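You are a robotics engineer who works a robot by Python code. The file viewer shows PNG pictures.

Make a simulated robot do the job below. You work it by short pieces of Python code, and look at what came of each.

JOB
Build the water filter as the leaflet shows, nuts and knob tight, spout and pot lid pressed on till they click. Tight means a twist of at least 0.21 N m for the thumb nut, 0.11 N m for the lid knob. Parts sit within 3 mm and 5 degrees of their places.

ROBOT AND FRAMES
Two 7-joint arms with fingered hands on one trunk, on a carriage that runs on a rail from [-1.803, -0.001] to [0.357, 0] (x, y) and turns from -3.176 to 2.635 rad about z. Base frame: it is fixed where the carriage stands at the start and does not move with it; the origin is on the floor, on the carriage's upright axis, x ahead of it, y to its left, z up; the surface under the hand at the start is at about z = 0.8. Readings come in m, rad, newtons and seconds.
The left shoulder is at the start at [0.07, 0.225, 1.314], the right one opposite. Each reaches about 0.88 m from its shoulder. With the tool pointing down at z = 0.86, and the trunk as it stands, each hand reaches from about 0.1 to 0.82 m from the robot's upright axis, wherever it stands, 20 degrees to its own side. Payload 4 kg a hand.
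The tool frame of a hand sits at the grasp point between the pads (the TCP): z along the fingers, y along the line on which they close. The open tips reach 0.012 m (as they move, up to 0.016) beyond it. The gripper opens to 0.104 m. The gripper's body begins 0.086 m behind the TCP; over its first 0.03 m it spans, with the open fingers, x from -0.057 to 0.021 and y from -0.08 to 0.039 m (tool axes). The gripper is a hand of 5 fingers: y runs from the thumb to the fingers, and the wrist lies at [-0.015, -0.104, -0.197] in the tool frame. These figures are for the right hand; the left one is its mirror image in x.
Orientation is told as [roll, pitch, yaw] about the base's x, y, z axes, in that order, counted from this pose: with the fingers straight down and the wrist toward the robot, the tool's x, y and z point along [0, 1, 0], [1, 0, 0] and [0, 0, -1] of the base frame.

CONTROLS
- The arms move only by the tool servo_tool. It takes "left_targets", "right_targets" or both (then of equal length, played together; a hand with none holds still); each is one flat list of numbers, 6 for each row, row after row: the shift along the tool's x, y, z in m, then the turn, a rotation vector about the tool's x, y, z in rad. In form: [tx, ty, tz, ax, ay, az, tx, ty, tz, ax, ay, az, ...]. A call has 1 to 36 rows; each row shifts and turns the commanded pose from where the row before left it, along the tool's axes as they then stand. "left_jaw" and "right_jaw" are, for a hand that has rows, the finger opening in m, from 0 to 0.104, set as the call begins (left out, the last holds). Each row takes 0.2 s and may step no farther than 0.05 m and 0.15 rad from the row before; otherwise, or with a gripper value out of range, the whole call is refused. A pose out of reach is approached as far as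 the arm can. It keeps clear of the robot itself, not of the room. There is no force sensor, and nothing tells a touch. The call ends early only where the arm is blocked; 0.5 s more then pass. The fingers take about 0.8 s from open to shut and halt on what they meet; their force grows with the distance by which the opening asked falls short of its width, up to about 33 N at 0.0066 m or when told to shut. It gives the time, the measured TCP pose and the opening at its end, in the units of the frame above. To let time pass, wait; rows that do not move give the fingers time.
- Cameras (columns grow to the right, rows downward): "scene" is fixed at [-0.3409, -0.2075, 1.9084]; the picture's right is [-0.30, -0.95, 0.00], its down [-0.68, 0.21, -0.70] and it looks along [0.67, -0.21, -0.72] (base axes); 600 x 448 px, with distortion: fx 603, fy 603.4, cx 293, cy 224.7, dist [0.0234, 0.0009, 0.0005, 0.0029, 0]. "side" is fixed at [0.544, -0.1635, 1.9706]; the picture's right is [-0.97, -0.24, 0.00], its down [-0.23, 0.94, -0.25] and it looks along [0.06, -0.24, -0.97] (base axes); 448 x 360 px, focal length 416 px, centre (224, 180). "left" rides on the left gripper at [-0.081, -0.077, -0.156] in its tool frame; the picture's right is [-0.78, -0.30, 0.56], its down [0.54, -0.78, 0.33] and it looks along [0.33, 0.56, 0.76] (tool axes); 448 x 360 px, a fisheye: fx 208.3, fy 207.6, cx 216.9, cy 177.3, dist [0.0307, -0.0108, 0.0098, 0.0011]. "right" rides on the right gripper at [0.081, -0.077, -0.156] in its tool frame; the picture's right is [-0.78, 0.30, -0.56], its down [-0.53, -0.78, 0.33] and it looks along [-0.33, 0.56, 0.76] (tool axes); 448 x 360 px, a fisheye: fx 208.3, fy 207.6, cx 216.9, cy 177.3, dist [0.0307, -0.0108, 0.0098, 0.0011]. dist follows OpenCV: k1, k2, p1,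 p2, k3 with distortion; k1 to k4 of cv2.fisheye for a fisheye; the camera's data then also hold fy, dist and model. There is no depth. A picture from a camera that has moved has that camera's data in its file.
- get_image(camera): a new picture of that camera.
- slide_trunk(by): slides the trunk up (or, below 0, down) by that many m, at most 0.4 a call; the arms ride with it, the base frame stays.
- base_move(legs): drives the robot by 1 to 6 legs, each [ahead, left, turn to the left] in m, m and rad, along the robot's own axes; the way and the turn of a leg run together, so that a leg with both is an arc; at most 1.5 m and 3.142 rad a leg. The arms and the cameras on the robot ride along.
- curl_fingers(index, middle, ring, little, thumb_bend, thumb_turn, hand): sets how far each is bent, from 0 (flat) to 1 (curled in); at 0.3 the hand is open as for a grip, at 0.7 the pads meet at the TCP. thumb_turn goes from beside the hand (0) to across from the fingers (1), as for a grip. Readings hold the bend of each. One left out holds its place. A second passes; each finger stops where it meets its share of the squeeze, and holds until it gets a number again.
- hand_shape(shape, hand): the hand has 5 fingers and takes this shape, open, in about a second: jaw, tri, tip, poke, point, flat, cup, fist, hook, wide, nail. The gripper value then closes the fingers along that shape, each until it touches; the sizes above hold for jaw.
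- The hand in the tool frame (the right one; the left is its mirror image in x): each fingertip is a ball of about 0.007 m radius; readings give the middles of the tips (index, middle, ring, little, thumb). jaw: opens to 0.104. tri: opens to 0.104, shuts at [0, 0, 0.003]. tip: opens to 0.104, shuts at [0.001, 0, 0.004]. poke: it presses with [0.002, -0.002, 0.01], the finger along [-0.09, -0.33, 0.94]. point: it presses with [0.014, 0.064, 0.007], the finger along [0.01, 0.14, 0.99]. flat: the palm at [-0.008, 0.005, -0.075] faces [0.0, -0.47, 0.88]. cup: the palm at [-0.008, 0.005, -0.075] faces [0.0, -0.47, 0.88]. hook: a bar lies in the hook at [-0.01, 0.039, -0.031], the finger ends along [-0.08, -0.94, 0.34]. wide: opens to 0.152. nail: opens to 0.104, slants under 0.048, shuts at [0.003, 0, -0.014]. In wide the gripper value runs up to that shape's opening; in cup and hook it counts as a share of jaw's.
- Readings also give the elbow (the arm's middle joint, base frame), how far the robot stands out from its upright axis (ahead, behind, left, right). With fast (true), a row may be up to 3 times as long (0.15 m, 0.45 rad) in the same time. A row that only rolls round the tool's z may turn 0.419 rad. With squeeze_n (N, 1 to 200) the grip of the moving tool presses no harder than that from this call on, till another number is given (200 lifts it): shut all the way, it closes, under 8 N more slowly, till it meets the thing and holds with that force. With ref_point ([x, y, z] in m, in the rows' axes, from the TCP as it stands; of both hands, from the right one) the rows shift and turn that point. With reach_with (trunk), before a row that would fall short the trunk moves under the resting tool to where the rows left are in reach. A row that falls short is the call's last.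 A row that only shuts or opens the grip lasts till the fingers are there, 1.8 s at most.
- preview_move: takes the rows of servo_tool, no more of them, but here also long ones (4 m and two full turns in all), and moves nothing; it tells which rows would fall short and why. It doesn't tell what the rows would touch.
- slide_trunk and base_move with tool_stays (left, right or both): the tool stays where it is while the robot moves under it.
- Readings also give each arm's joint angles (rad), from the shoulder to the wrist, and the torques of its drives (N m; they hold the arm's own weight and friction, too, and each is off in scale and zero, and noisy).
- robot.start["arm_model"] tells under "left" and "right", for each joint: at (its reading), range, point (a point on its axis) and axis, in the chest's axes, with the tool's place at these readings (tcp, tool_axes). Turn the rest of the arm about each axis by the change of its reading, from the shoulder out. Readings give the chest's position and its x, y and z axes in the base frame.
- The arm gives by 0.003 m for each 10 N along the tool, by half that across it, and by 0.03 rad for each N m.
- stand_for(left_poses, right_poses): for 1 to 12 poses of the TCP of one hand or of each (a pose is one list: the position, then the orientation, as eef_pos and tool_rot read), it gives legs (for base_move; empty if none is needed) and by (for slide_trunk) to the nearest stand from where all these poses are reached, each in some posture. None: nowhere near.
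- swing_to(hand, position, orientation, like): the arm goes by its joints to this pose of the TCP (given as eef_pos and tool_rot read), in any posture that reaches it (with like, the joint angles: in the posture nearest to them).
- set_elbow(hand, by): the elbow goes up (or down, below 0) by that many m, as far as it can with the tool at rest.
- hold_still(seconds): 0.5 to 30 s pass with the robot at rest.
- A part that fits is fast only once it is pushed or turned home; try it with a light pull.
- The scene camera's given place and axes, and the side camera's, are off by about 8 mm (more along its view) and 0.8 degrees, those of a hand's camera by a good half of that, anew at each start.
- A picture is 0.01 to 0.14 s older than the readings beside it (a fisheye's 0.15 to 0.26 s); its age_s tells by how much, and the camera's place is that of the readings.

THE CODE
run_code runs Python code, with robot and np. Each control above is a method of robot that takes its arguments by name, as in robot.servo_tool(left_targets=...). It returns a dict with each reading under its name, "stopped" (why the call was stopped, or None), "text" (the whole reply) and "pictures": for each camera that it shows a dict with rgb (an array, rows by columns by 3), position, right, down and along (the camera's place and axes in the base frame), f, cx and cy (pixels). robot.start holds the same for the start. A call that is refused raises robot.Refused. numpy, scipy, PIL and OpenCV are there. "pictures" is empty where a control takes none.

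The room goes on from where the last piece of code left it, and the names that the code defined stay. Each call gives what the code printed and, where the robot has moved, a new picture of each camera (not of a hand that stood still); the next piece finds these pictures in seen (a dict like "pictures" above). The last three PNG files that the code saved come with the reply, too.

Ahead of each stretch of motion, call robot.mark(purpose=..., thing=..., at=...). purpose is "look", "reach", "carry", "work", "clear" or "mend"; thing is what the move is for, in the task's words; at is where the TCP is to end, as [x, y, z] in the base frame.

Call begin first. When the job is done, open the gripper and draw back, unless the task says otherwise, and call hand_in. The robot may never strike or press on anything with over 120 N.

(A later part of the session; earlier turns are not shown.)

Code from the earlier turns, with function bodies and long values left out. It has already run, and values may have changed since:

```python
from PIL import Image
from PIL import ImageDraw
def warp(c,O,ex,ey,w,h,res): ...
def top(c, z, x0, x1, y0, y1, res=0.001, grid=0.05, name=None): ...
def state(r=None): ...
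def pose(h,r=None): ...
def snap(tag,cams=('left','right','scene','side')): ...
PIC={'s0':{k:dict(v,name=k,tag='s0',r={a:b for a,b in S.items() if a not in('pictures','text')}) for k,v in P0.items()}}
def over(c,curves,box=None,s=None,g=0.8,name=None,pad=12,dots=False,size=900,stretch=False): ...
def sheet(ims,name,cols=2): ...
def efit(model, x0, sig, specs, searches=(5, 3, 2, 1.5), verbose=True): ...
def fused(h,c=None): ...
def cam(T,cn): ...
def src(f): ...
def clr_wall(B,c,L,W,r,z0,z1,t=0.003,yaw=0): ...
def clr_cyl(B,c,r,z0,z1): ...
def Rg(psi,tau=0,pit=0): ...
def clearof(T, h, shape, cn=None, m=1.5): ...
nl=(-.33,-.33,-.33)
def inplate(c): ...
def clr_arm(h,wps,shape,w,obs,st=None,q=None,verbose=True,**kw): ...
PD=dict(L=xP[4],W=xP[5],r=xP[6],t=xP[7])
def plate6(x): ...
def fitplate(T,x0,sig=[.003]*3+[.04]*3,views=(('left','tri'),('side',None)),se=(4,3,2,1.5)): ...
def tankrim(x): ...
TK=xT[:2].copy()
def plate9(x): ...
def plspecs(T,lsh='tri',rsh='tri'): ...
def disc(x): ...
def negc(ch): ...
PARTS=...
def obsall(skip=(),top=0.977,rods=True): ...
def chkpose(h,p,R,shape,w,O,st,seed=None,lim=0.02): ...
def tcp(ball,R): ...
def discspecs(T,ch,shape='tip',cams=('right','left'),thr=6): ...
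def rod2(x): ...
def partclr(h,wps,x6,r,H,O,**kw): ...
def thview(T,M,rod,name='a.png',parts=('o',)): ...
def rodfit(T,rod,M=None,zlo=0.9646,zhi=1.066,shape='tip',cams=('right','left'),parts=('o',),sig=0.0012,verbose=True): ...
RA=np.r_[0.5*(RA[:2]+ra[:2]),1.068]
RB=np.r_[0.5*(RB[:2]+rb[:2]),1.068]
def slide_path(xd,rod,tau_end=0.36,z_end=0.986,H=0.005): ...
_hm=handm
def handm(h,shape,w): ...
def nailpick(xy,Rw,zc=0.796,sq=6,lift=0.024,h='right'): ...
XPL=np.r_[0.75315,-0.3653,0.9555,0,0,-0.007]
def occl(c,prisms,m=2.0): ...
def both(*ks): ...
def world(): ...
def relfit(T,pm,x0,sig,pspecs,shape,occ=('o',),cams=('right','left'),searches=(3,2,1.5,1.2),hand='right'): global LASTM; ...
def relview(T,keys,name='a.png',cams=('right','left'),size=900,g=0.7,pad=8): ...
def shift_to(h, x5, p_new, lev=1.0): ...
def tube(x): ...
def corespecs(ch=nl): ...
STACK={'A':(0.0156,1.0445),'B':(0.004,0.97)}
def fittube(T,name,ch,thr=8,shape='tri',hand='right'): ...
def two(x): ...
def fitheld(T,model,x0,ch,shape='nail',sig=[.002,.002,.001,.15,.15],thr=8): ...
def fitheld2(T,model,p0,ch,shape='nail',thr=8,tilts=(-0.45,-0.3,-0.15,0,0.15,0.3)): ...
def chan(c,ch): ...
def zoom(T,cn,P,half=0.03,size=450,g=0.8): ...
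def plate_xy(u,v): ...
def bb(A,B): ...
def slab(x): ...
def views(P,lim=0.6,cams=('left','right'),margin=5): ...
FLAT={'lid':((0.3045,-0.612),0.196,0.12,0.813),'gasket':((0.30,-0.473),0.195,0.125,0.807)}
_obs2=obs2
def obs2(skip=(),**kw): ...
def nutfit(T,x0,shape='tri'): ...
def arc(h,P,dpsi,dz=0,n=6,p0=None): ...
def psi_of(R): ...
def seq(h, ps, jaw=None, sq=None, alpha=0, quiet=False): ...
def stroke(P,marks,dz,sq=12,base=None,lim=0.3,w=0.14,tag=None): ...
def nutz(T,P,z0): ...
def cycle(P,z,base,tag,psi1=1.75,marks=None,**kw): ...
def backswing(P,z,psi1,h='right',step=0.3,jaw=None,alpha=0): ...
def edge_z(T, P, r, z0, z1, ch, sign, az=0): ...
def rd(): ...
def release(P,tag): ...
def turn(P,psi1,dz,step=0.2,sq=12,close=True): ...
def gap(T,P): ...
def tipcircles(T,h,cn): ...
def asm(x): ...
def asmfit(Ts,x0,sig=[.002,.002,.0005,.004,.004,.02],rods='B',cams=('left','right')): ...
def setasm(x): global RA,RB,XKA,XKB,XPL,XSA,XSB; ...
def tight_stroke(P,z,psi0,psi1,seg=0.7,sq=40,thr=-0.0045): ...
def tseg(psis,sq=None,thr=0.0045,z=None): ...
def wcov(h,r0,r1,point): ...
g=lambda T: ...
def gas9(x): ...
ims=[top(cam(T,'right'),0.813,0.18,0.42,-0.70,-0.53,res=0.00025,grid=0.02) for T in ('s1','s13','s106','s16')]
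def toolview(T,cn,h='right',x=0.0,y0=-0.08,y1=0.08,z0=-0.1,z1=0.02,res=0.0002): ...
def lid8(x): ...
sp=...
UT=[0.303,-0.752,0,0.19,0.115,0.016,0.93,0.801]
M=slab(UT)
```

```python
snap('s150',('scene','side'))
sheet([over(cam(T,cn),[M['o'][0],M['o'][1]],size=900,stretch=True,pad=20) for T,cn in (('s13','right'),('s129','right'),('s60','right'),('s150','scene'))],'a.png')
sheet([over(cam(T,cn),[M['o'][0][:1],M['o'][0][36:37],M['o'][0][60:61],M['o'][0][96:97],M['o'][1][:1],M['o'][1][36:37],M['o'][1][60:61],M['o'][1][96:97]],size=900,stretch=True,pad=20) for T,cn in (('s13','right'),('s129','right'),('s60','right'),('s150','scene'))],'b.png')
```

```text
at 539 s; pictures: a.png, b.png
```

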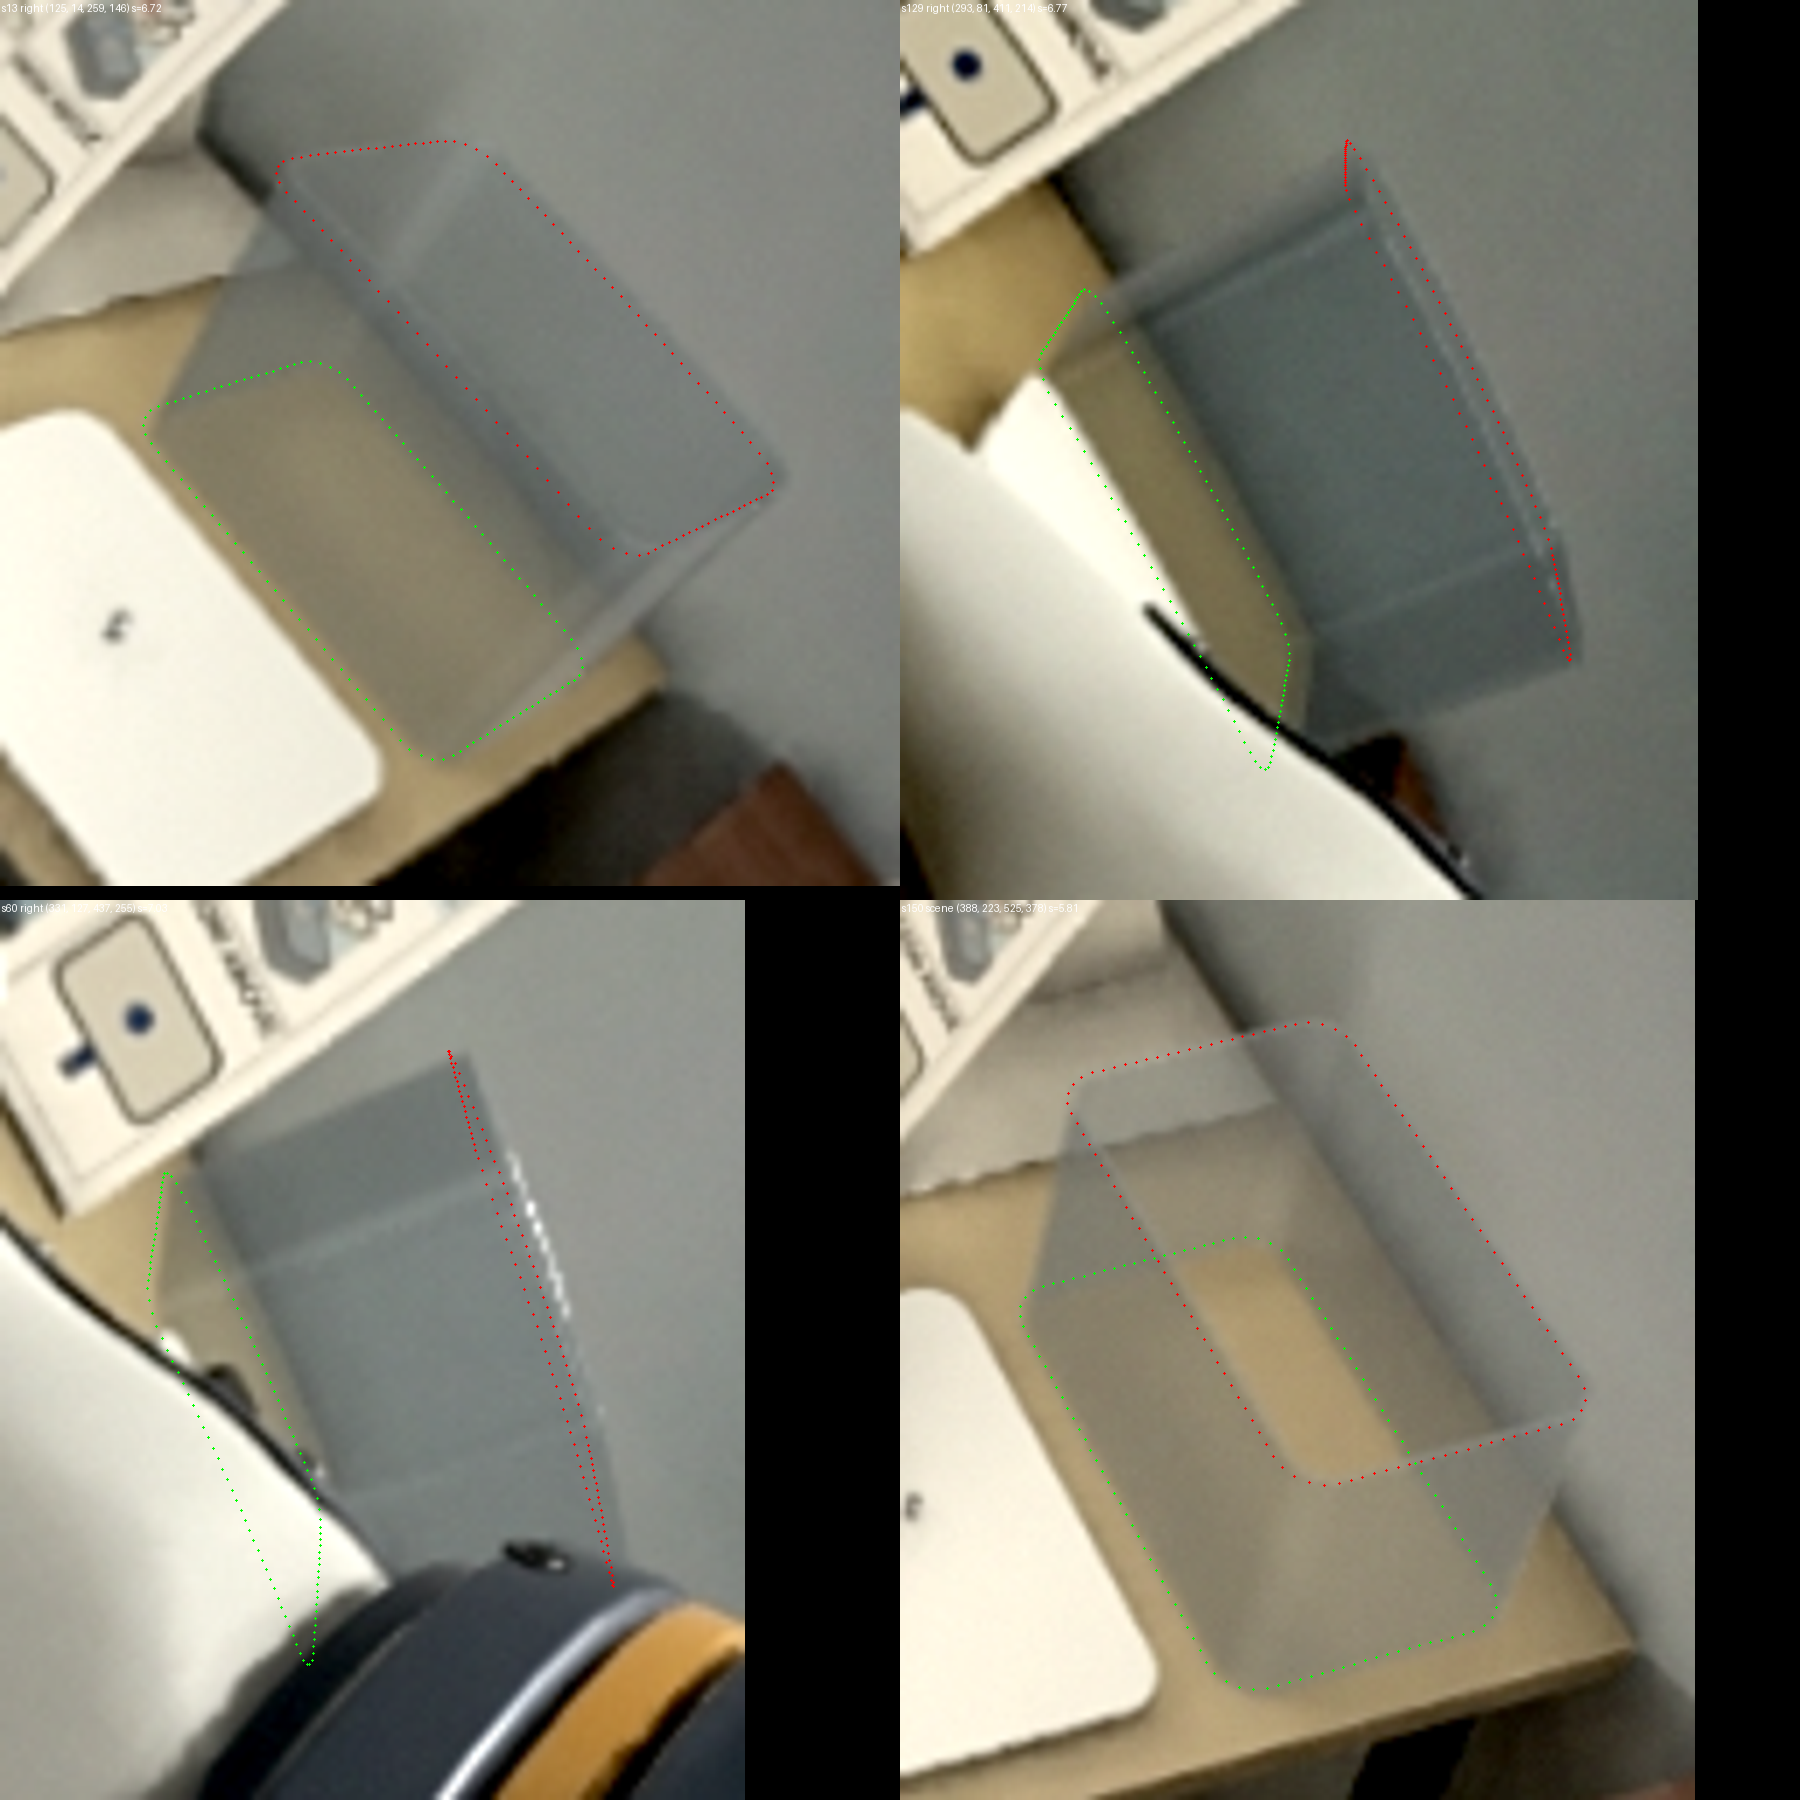

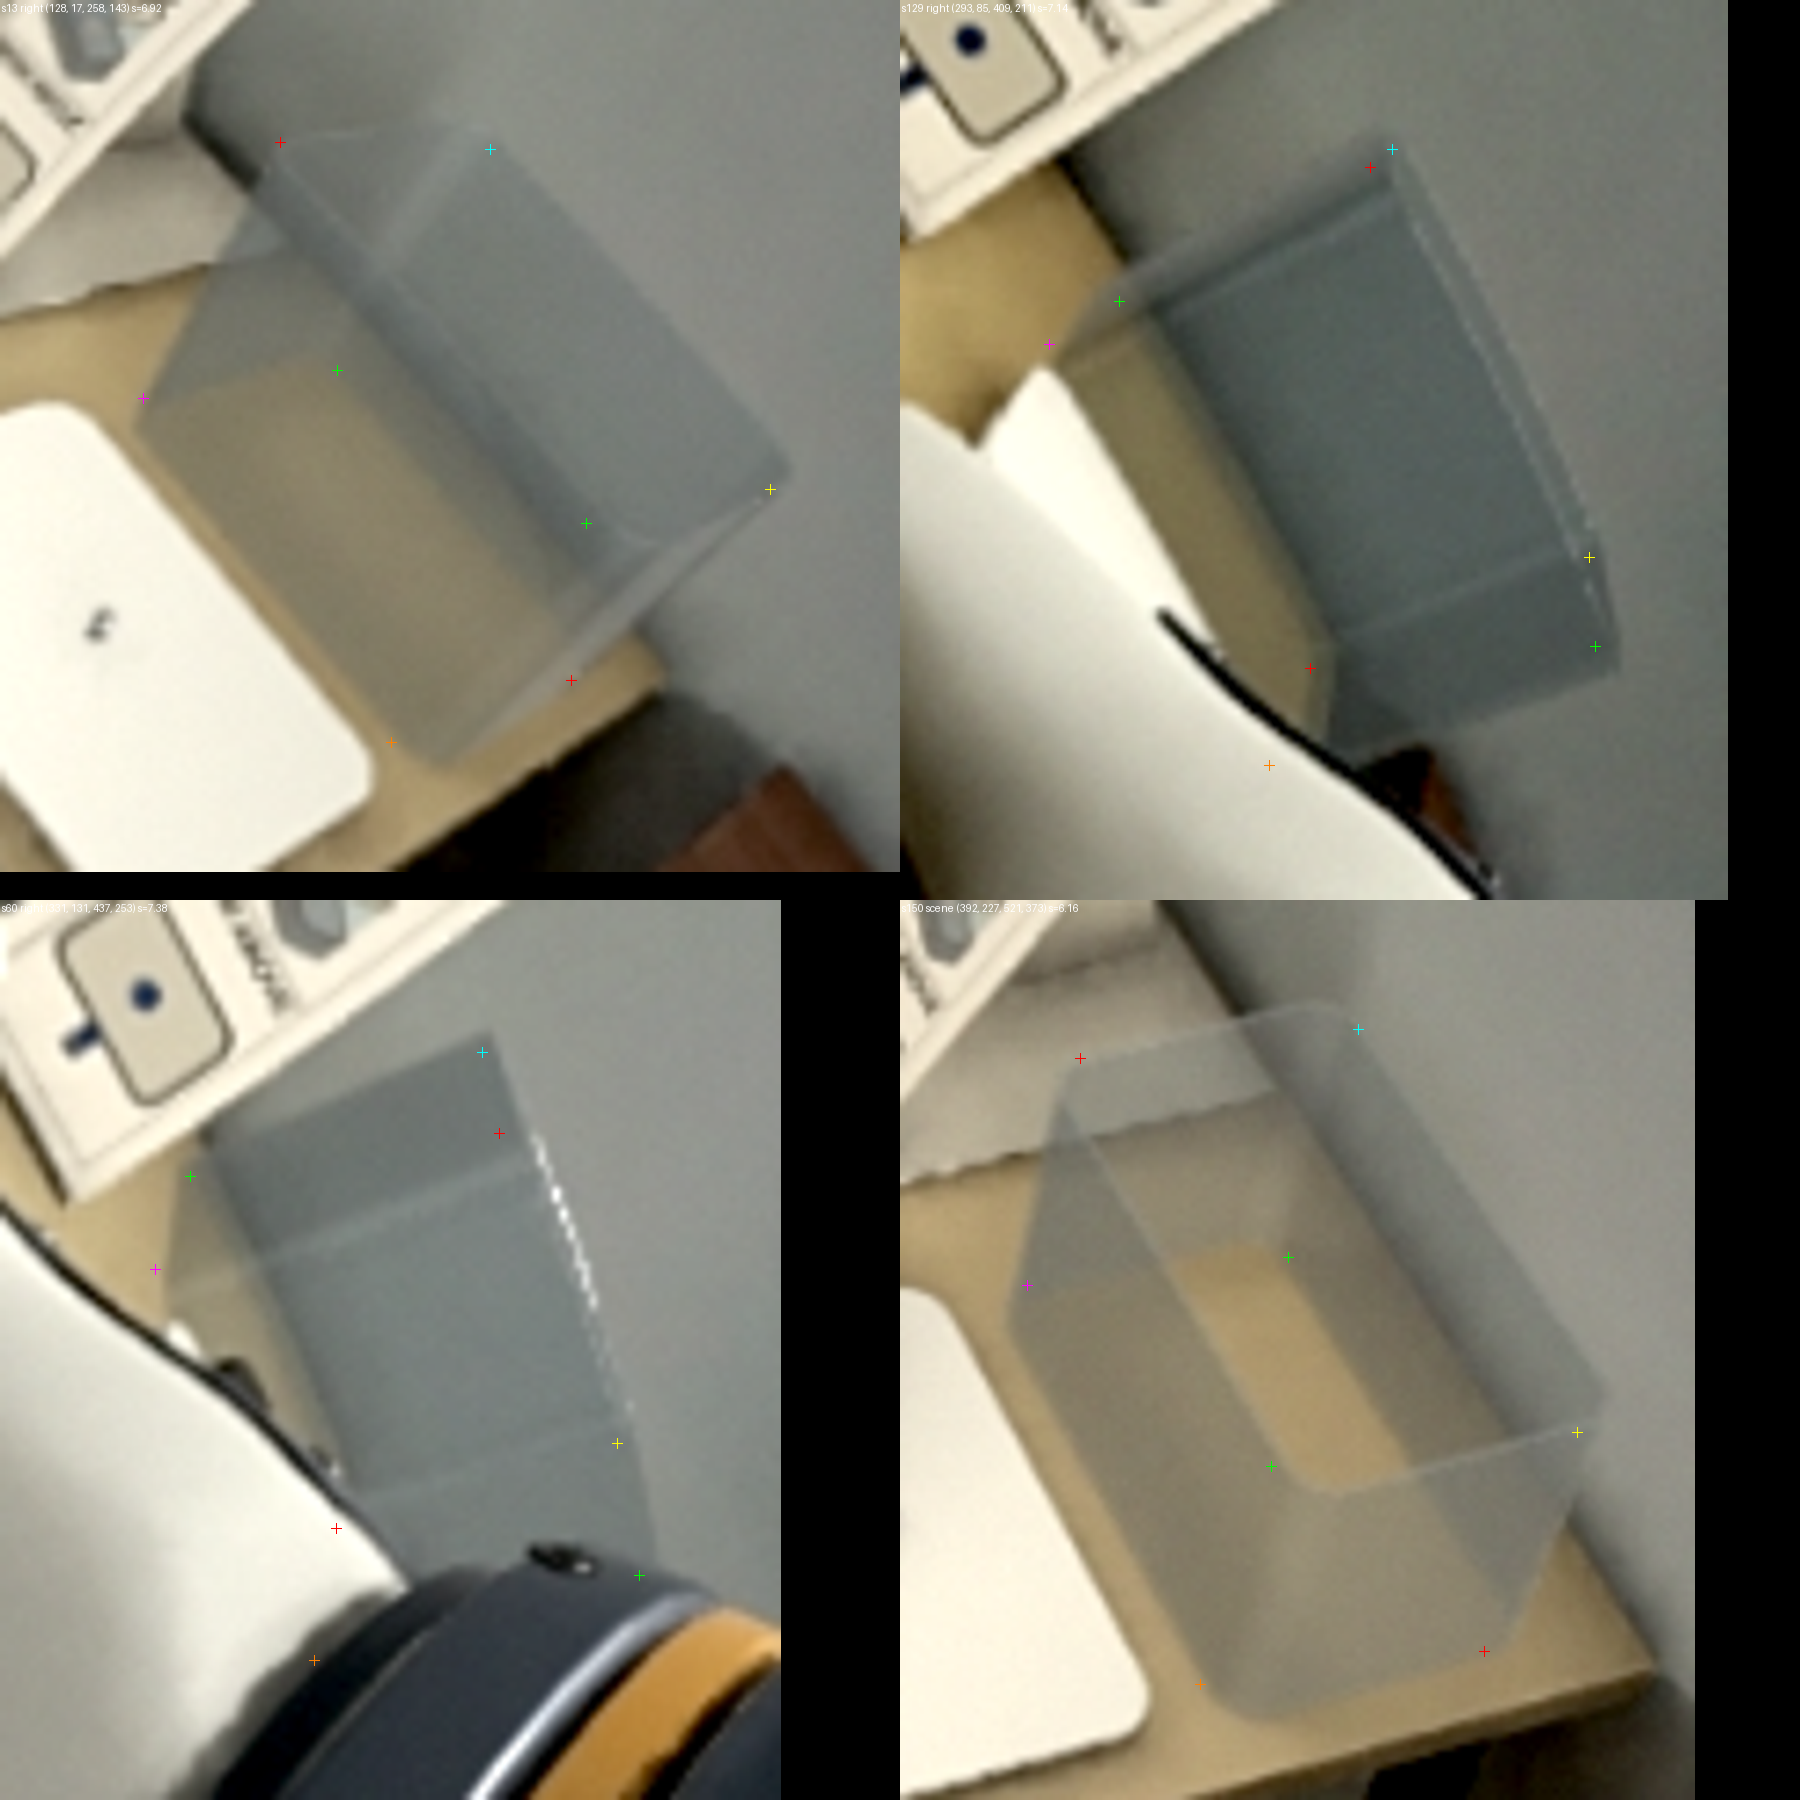

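```python
sp=[]
for T,cn in (('s13','right'),('s14','right'),('s129','right'),('s130','right'),('s60','right'),('s61','right'),('s150','scene'),('s1','right')):
    c=cam(T,cn); kh=clearof(T,'right',c['r']['right_shape'],m=8) if cn=='right' else None
    sp+=[(c,'o','sil',nl,4,kh),(c,'o','sil','bn',3,kh)]
XU8=efit(slab,[0.302,-0.753,0,0.19,0.115,0.016,0.934,0.801],[.005,.005,.03,.002,.002,.003,.004,.001],sp,searches=(3,2,1.5,1.2))
M=slab(XU8)
sheet([over(cam(T,cn),[M['o'][0],M['o'][1]],size=900,stretch=True,pad=20) for T,cn in (('s13','right'),('s129','right'),('s60','right'),('s150','scene'))],'a.png')
sheet([zoom(T,cn,(0.996,-0.614,0.815),half=0.13,size=900) for T,cn in (('s51','left'),('s72','right'),('s11','left'),('s150','right'))],'b.png')
```

```text
x [ 0.2997 -0.7513  0.0126  0.19    0.1129  0.017   0.9346  0.8024] 
sd [0.0001 0.0002 0.0024 0.0004 0.0004 0.0008 0.0002 0.0003] 
 [('s13', 'right', 'o', 104, 0.25), ('s13', 'right', 'o', 81, 0.16), ('s14', 'right', 'o', 116, 0.2), ('s14', 'right', 'o', 81, 0.14), ('s129', 'right', 'o', 94, 0.29), ('s129', 'right', 'o', 21, 0.22), ('s130', 'right', 'o', 86, 0.21), ('s130', 'right', 'o', 22, 0.51), ('s60', 'right', 'o', 96, 0.24), ('s60', 'right', 'o', 13, 0.54), ('s61', 'right', 'o', 94, 0.32), ('s61', 'right', 'o', 15, 0.25), ('s150', 'scene', 'o', 105, 0.2), ('s150', 'scene', 'o', 97, 0.2), ('s1', 'right', 'o', 79, 0.11), ('s1', 'right', 'o', 81, 0.12)]
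at 539 s; pictures: a.png, b.png
```

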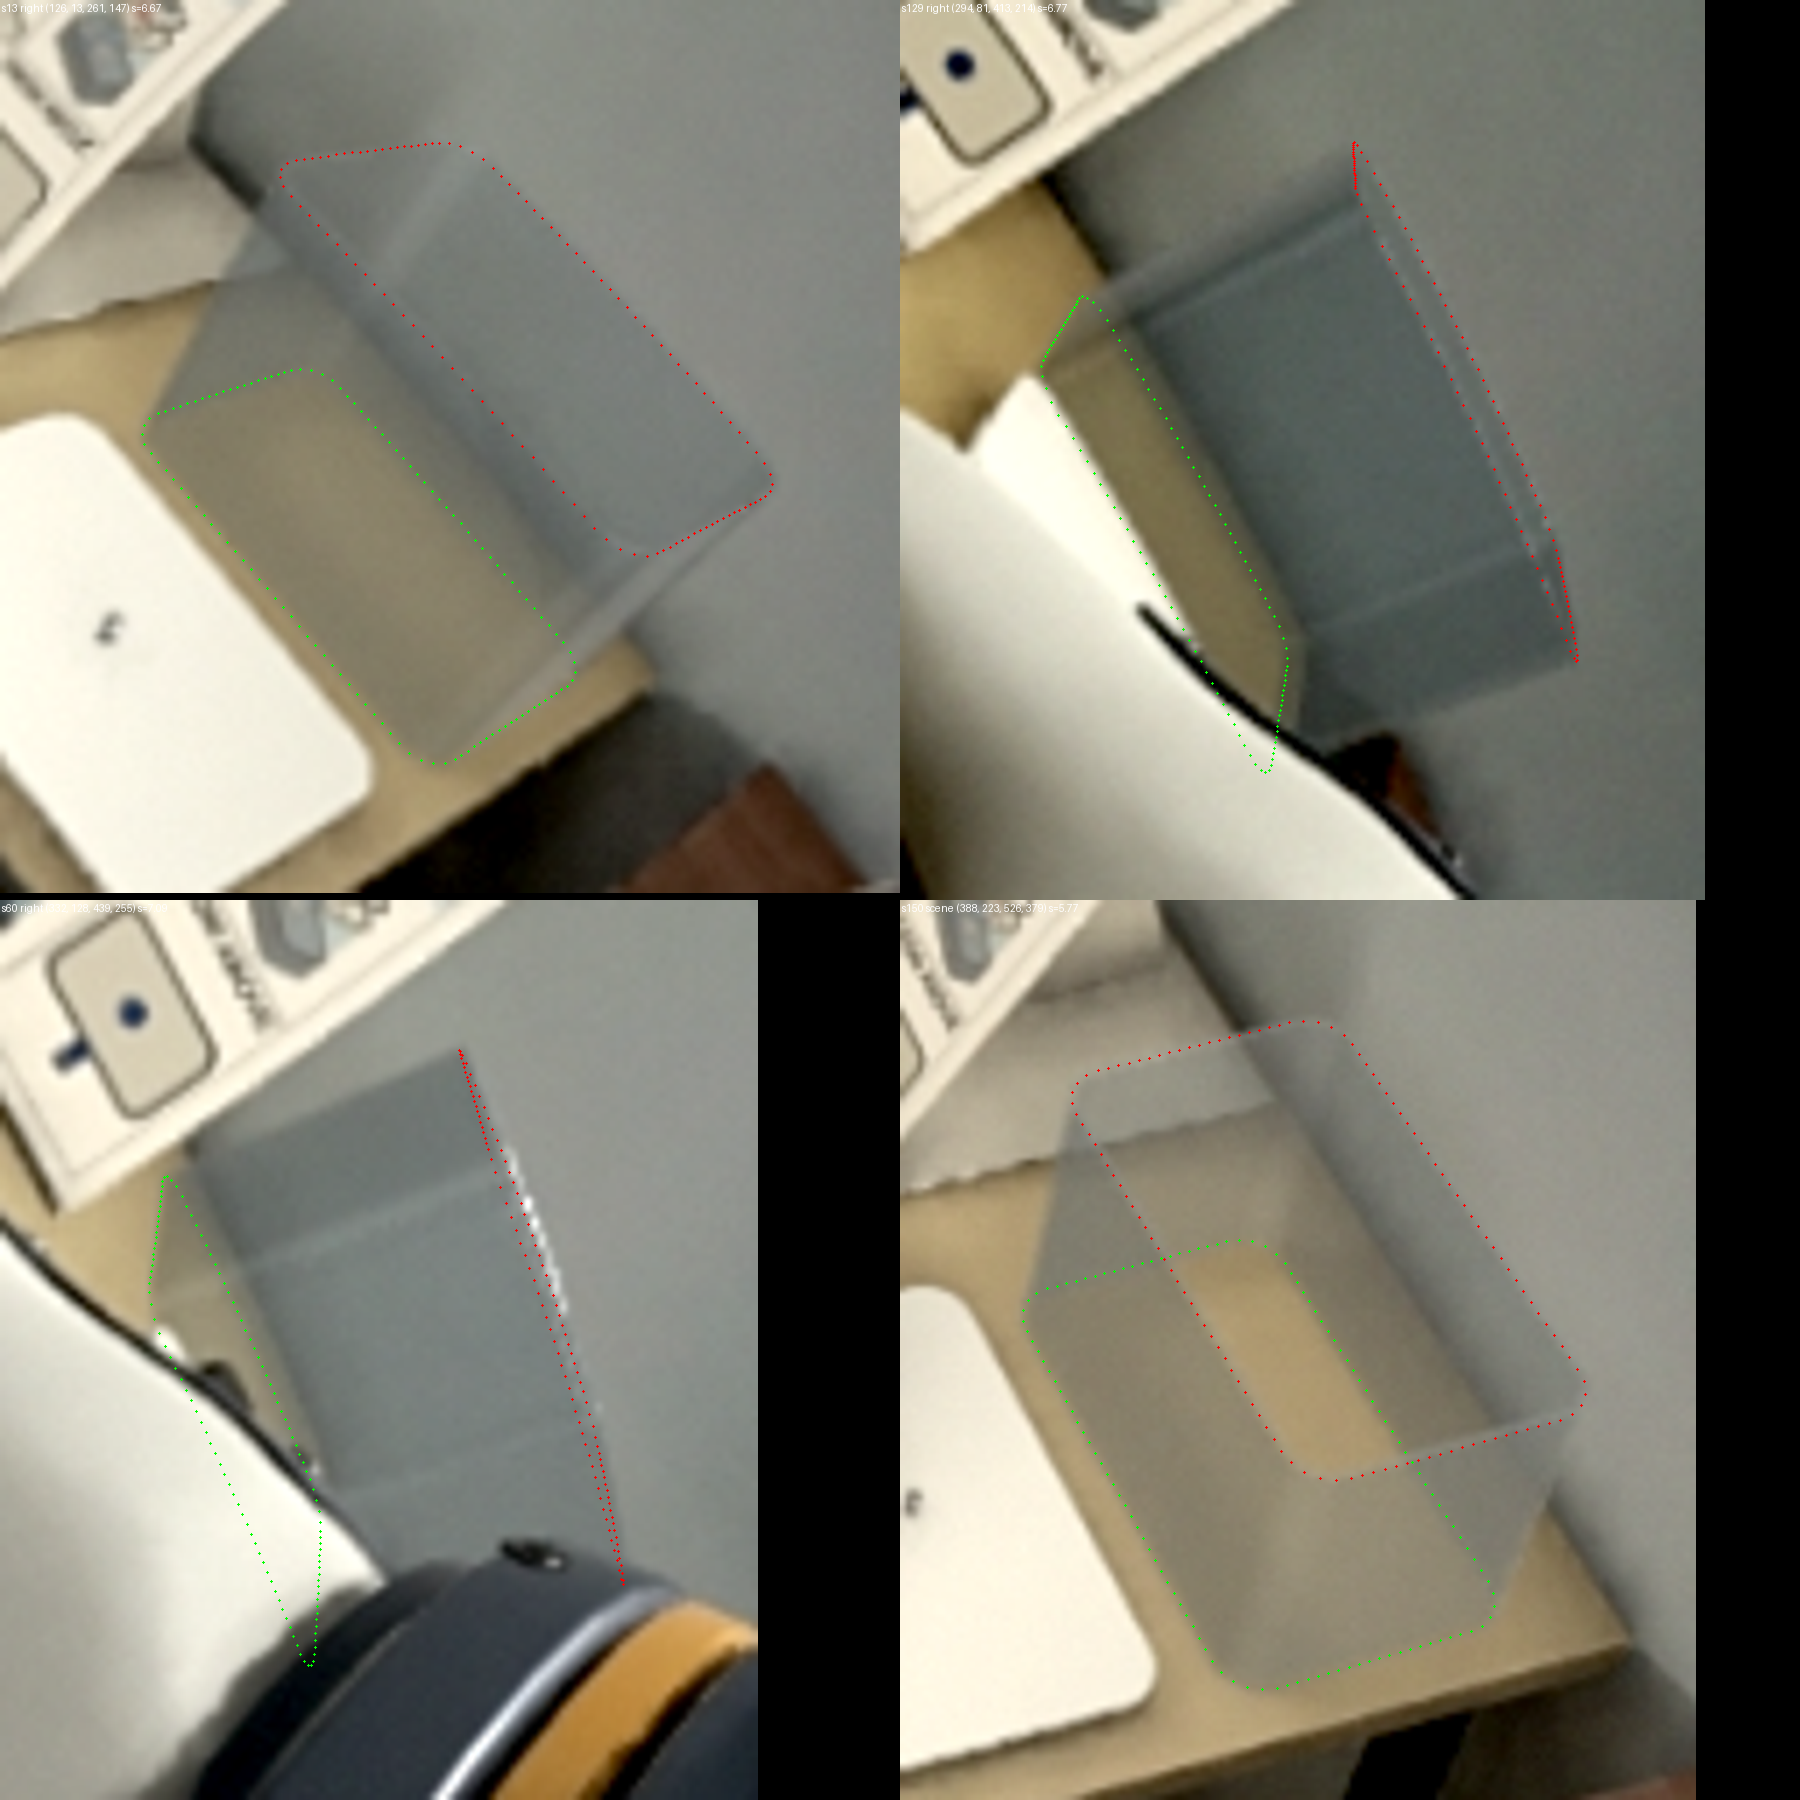

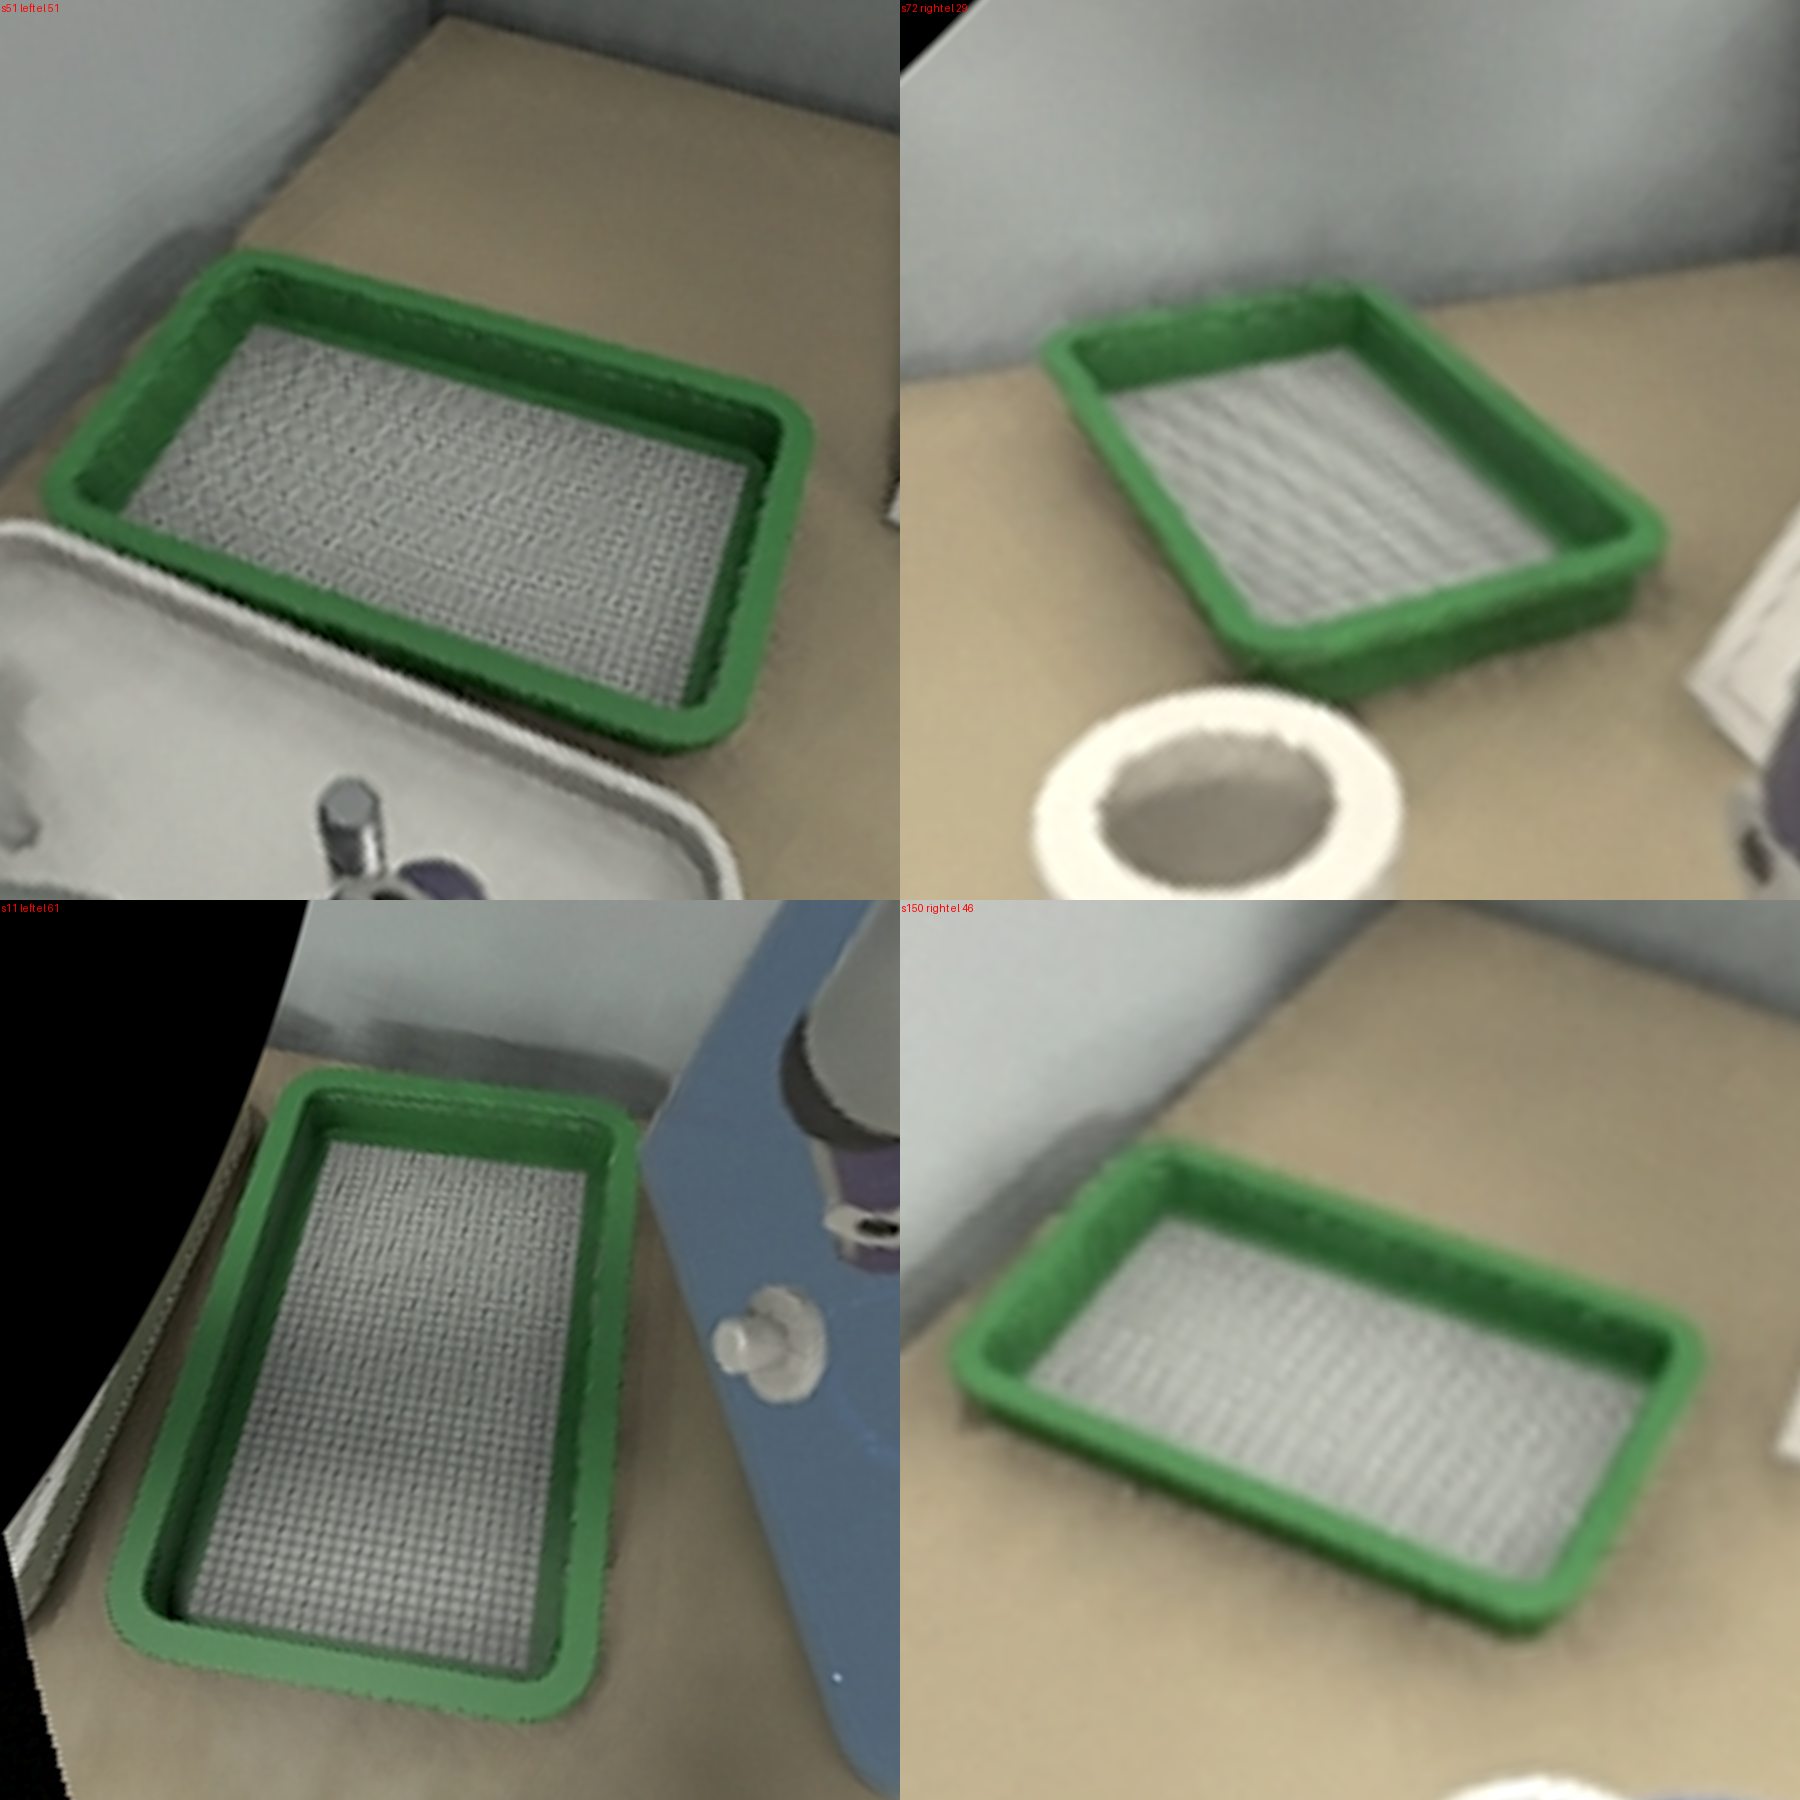

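```python
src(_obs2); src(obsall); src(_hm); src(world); print(PD, TK, FLAT, STACK, PARTS)
print(cam('s150','left')['position'], cam('s150','right')['position'])
XPL2=asmfit(['s150'],XPL,sig=[.002,.002,.0005,.003,.003,.02],rods=''); print(XPL2)
XPL3=asmfit(['s147','s150'],XPL,sig=[.002,.002,.0005,.003,.003,.02],rods=''); print(XPL3)
```

```text
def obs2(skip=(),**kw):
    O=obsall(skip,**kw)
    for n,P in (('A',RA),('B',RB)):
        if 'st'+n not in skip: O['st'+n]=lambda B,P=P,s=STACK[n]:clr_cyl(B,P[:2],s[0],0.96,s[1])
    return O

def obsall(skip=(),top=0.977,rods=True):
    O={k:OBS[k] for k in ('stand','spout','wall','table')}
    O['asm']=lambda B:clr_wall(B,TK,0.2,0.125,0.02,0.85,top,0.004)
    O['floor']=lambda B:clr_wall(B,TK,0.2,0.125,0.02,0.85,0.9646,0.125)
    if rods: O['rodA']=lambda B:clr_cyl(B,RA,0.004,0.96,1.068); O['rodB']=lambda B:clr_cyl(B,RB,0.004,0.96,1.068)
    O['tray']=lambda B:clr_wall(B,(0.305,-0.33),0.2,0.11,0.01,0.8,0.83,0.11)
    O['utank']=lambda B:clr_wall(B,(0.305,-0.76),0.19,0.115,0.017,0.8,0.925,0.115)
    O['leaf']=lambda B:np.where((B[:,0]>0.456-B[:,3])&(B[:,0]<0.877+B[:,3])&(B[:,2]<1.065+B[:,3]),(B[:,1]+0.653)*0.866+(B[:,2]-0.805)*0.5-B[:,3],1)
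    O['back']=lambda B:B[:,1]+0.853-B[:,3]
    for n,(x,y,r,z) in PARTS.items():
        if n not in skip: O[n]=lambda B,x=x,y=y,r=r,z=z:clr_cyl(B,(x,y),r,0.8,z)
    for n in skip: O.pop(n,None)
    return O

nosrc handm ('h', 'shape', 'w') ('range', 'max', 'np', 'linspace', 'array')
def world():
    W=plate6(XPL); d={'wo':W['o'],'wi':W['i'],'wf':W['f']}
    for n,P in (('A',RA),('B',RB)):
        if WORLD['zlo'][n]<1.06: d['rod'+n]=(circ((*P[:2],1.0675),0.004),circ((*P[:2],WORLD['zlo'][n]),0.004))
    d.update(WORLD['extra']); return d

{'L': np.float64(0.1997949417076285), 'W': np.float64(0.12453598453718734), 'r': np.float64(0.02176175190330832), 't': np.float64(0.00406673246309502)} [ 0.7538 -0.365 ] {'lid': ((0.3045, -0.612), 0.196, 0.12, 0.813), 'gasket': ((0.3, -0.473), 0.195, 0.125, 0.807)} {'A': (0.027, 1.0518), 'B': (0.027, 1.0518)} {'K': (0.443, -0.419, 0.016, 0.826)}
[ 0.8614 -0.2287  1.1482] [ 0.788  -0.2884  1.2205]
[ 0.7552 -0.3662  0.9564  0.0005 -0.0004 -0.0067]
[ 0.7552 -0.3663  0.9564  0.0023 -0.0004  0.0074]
at 539 s; pictures: none, as the robot has not moved
```

```python
setasm(XPL2); TK=XPL2[:2].copy(); STACK={'A':(0.027,1.0518),'B':(0.027,1.0518)}
FLAT['lid']=((0.3059,-0.6123),0.194,0.1186,0.8134)
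_obs3=obs2
def obs3(skip=(),**kw):
    O=_obs3(skip,**kw)
    if 'utank' not in skip: O['utank']=lambda B:clr_wall(B,XU8[:2],0.19,0.115,0.017,0.8,0.935,0.115)
    for n,P in (('nA',RA),('nB',RB)):
        if n not in skip: O[n]=lambda B,P=P:clr_cyl(B,P[:2],0.015,1.05,1.068)
    return O
def handm(h,shape,w):
    if shape!='nail': return _hm(h,shape,w)
    B=_hm('right','tip',w)
    def seg(a,b,ra,rb,n): return [np.r_[(1-t)*np.array(a)+t*np.array(b),(1-t)*ra+t*rb] for t in np.linspace(0,1,n)]
    zt_=np.interp(w,[0.048,0.053,0.062,0.104],[-0.014,-0.0105,-0.004,0.002]); k=np.interp(w,[0.048,0.065,0.104],[1,0.45,0.2])
    dip=np.array([0.001,w/2+0.007+0.0155*k,zt_-np.sqrt(0.017**2-(0.0155*k)**2)]); pip=np.array([0.003,dip[1]+0.009*k,dip[2]-0.023])
    B[0:4]=seg([0.012,0.025,-0.075],pip,0.0105,0.008,4)
    B[4:9]=seg(pip,dip,0.008,0.007,3)[:2]+seg(dip,[0,w/2+0.007,zt_],0.007,0.0078,3)
    ip=np.array([0,-w/2-0.008-0.023*k,zt_-np.sqrt(0.0245**2-(0.023*k)**2)]); mc=np.array([0.002,-0.036-w*0.2,-0.053])
    B[60:64]=seg([0,-w/2-0.008,zt_],ip,0.0078,0.009,4); B[64:68]=seg(ip,mc,0.009,0.012,4); B[68:72]=seg(mc+[0,0.003,-0.012],[0.004,-0.03,-0.095],0.015,0.016,4)
    if h=='left': B[:,0]*=-1
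    return B
np.set_printoptions(linewidth=200)
print(np.round(1000*handm('right','nail',0.005)).astype(int).tolist())
O=obs3(skip=('gasket',)); S=state()
print('pick',chkpose('right',[0.3025,-0.505,0.797],Rg(-1.517),'nail',0.018,O,S))
print('drag0',chkpose('right',[0.3025,-0.500,0.810],Rg(-1.517),'nail',0.07,O,S))
print('drag1',chkpose('right',[0.3025,-0.483,0.810],Rg(-1.517),'nail',0.07,O,S))
for tau in (0,0.05,0.1,-0.1):
    print('place',tau,chkpose('right',[0.7552,-0.4197,0.973],Rg(-1.577,tau),'nail',0.005,O,S))
print(Rg(-1.577,-0.1)[:,2])
```

```text
RA [ 0.7982 -0.3666] RB [ 0.7122 -0.366 ]
[[12, 25, -75, 10], [9, 28, -65, 10], [6, 31, -54, 9], [3, 34, -44, 8], [3, 34, -44, 8], [2, 30, -32, 8], [1, 25, -21, 7], [0, 17, -17, 7], [0, 10, -14, 8], [-8, 25, -66, 10], [-7, 23, -55, 10], [-7, 20, -43, 10], [-6, 18, -32, 9], [-6, 18, -32, 9], [-6, 11, -37, 8], [-5, 5, -41, 8], [-5, -2, -46, 8], [-4, -8, -50, 7], [-28, 25, -66, 10], [-27, 23, -55, 10], [-27, 20, -43, 10], [-26, 18, -32, 9], [-26, 18, -32, 9], [-26, 11, -37, 8], [-25, 5, -41, 8], [-24, -2, -46, 8], [-24, -8, -50, 7], [-47, 25, -74, 10], [-46, 23, -63, 10], [-46, 20, -51, 10], [-45, 18, -40, 9], [-45, 18, -40, 9], [-44, 11, -42, 8], [-44, 5, -45, 8], [-44, -2, -48, 8], [-43, -8, -50, 7], [-42, 20, -78, 16], [-41, 5, -87, 17], [-40, -10, -97, 18], [-39, -25, -106, 18], [-38, -40, -116, 19], [-37, -55, -125, 20], [-25, 20, -78, 16], [-25, 5, -87, 17], [-25, -10, -97, 18], [-24, -25, -106, 18], [-24, -40, -116, 19], [-23, -55, -125, 20], [-9, 20, -78, 16], [-9, 5, -87, 17], [-9, -10, -97, 18], [-9, -25, -106, 18], [-10, -40, -116, 19], [-10, -55, -125, 20], [8, 20, -78, 16], [7, 5, -87, 17], [6, -10, -97, 18], [5, -25, -106, 18], [4, -40, -116, 19], [3, -55, -125, 20], [0, -10, -14, 8], [0, -18, -17, 8], [0,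 -26, -20, 9], [0, -34, -22, 9], [0, -34, -22, 9], [1, -35, -33, 10], [1, -36, -43, 11], [2, -37, -53, 12], [2, -34, -65, 15], [3, -33, -75, 15], [3, -31, -85, 16], [4, -30, -95, 16], [-15, -66, -140, 36], [-15, -85, -168, 40], [-15, -104, -197, 45], [81, -77, -156, 20], [88, -90, -173, 22]]
pick ('ik 0.000', array([ 0.87,  1.18, -2.13,  1.95, -0.06, -1.17,  2.5 ]), array([ 0.12, -0.51,  1.25]), {'table': (0.001, 8), 'lid': (0.01, 6)})
drag0 ('ik 0.000', array([ 0.89,  1.21, -2.15,  2.  , -0.06, -1.19,  2.49]), array([ 0.11, -0.51,  1.25]), {'table': (0.003, 8), 'lid': (0.003, 8)})
drag1 ('ik 0.000', array([ 0.87,  1.19, -2.16,  2.03, -0.07, -1.25,  2.51]), array([ 0.12, -0.51,  1.25]), {'table': (0.003, 8), 'lid': (0.019, 7)})
place 0 ('ik 0.000', array([ 1.34,  0.15, -1.81,  1.4 ,  0.85, -1.64,  2.2 ]), array([ 0.47, -0.46,  1.27]), {'asm': (0.002, 8), 'floor': (0.015, 60), 'rodB': (0.004, 40), 'stA': (0.003, 69), 'stB': (0.007, 38), 'nA': (0.014, 58), 'nB': (-0.001, 39)})
place 0.05 ('ik 0.000', array([ 1.33,  0.17, -1.8 ,  1.44,  0.81, -1.63,  2.24]), array([ 0.46, -0.46,  1.27]), {'asm': (0.002, 8), 'floor': (0.015, 60), 'rodB': (0.002, 40), 'stA': (0.006, 68), 'stB': (0.004, 68), 'nA': (0.018, 69), 'nB': (-0.002, 39)})
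place 0.1 ('ik 0.000', array([ 1.32,  0.2 , -1.79,  1.48,  0.77, -1.61,  2.27]), array([ 0.46, -0.47,  1.26]), {'asm': (0.002, 8), 'floor': (0.015, 60), 'rodB': (0.0, 40), 'stA': (0.009, 68), 'stB': (0.001, 69), 'nB': (-0.003, 40)})
place -0.1 ('ik 0.000', array([ 1.36,  0.09, -1.82,  1.3 ,  0.92, -1.67,  2.11]), array([ 0.49, -0.45,  1.27]), {'asm': (0.002, 8), 'floor': (0.015, 60), 'rodA': (0.013, 58), 'rodB': (0.011, 40), 'stA': (-0.004, 69), 'stB': (0.011, 38), 'nA': (0.005, 58), 'nB': (0.004, 39)})
[-0.0998  0.0006 -0.995 ]
at 539 s; pictures: none, as the robot has not moved
```

```python
ims=[top(cam(T,'right'),z,0.18,0.42,-0.44,-0.32,res=0.00025,grid=0.01) for T,z in (('s16',0.801),('s1',0.801),('s13',0.801),('s16',0.83),('s1',0.83),('s13',0.83))]
sheet(ims,'a.png')
for T in ('s16','s1','s13'): print(cam(T,'right')['position'])
```

```text
[ 0.3241 -0.4012  1.1876]
[ 0.2611 -0.3917  1.2276]
[ 0.1383 -0.339   1.1879]
at 539 s; pictures: a.png
```

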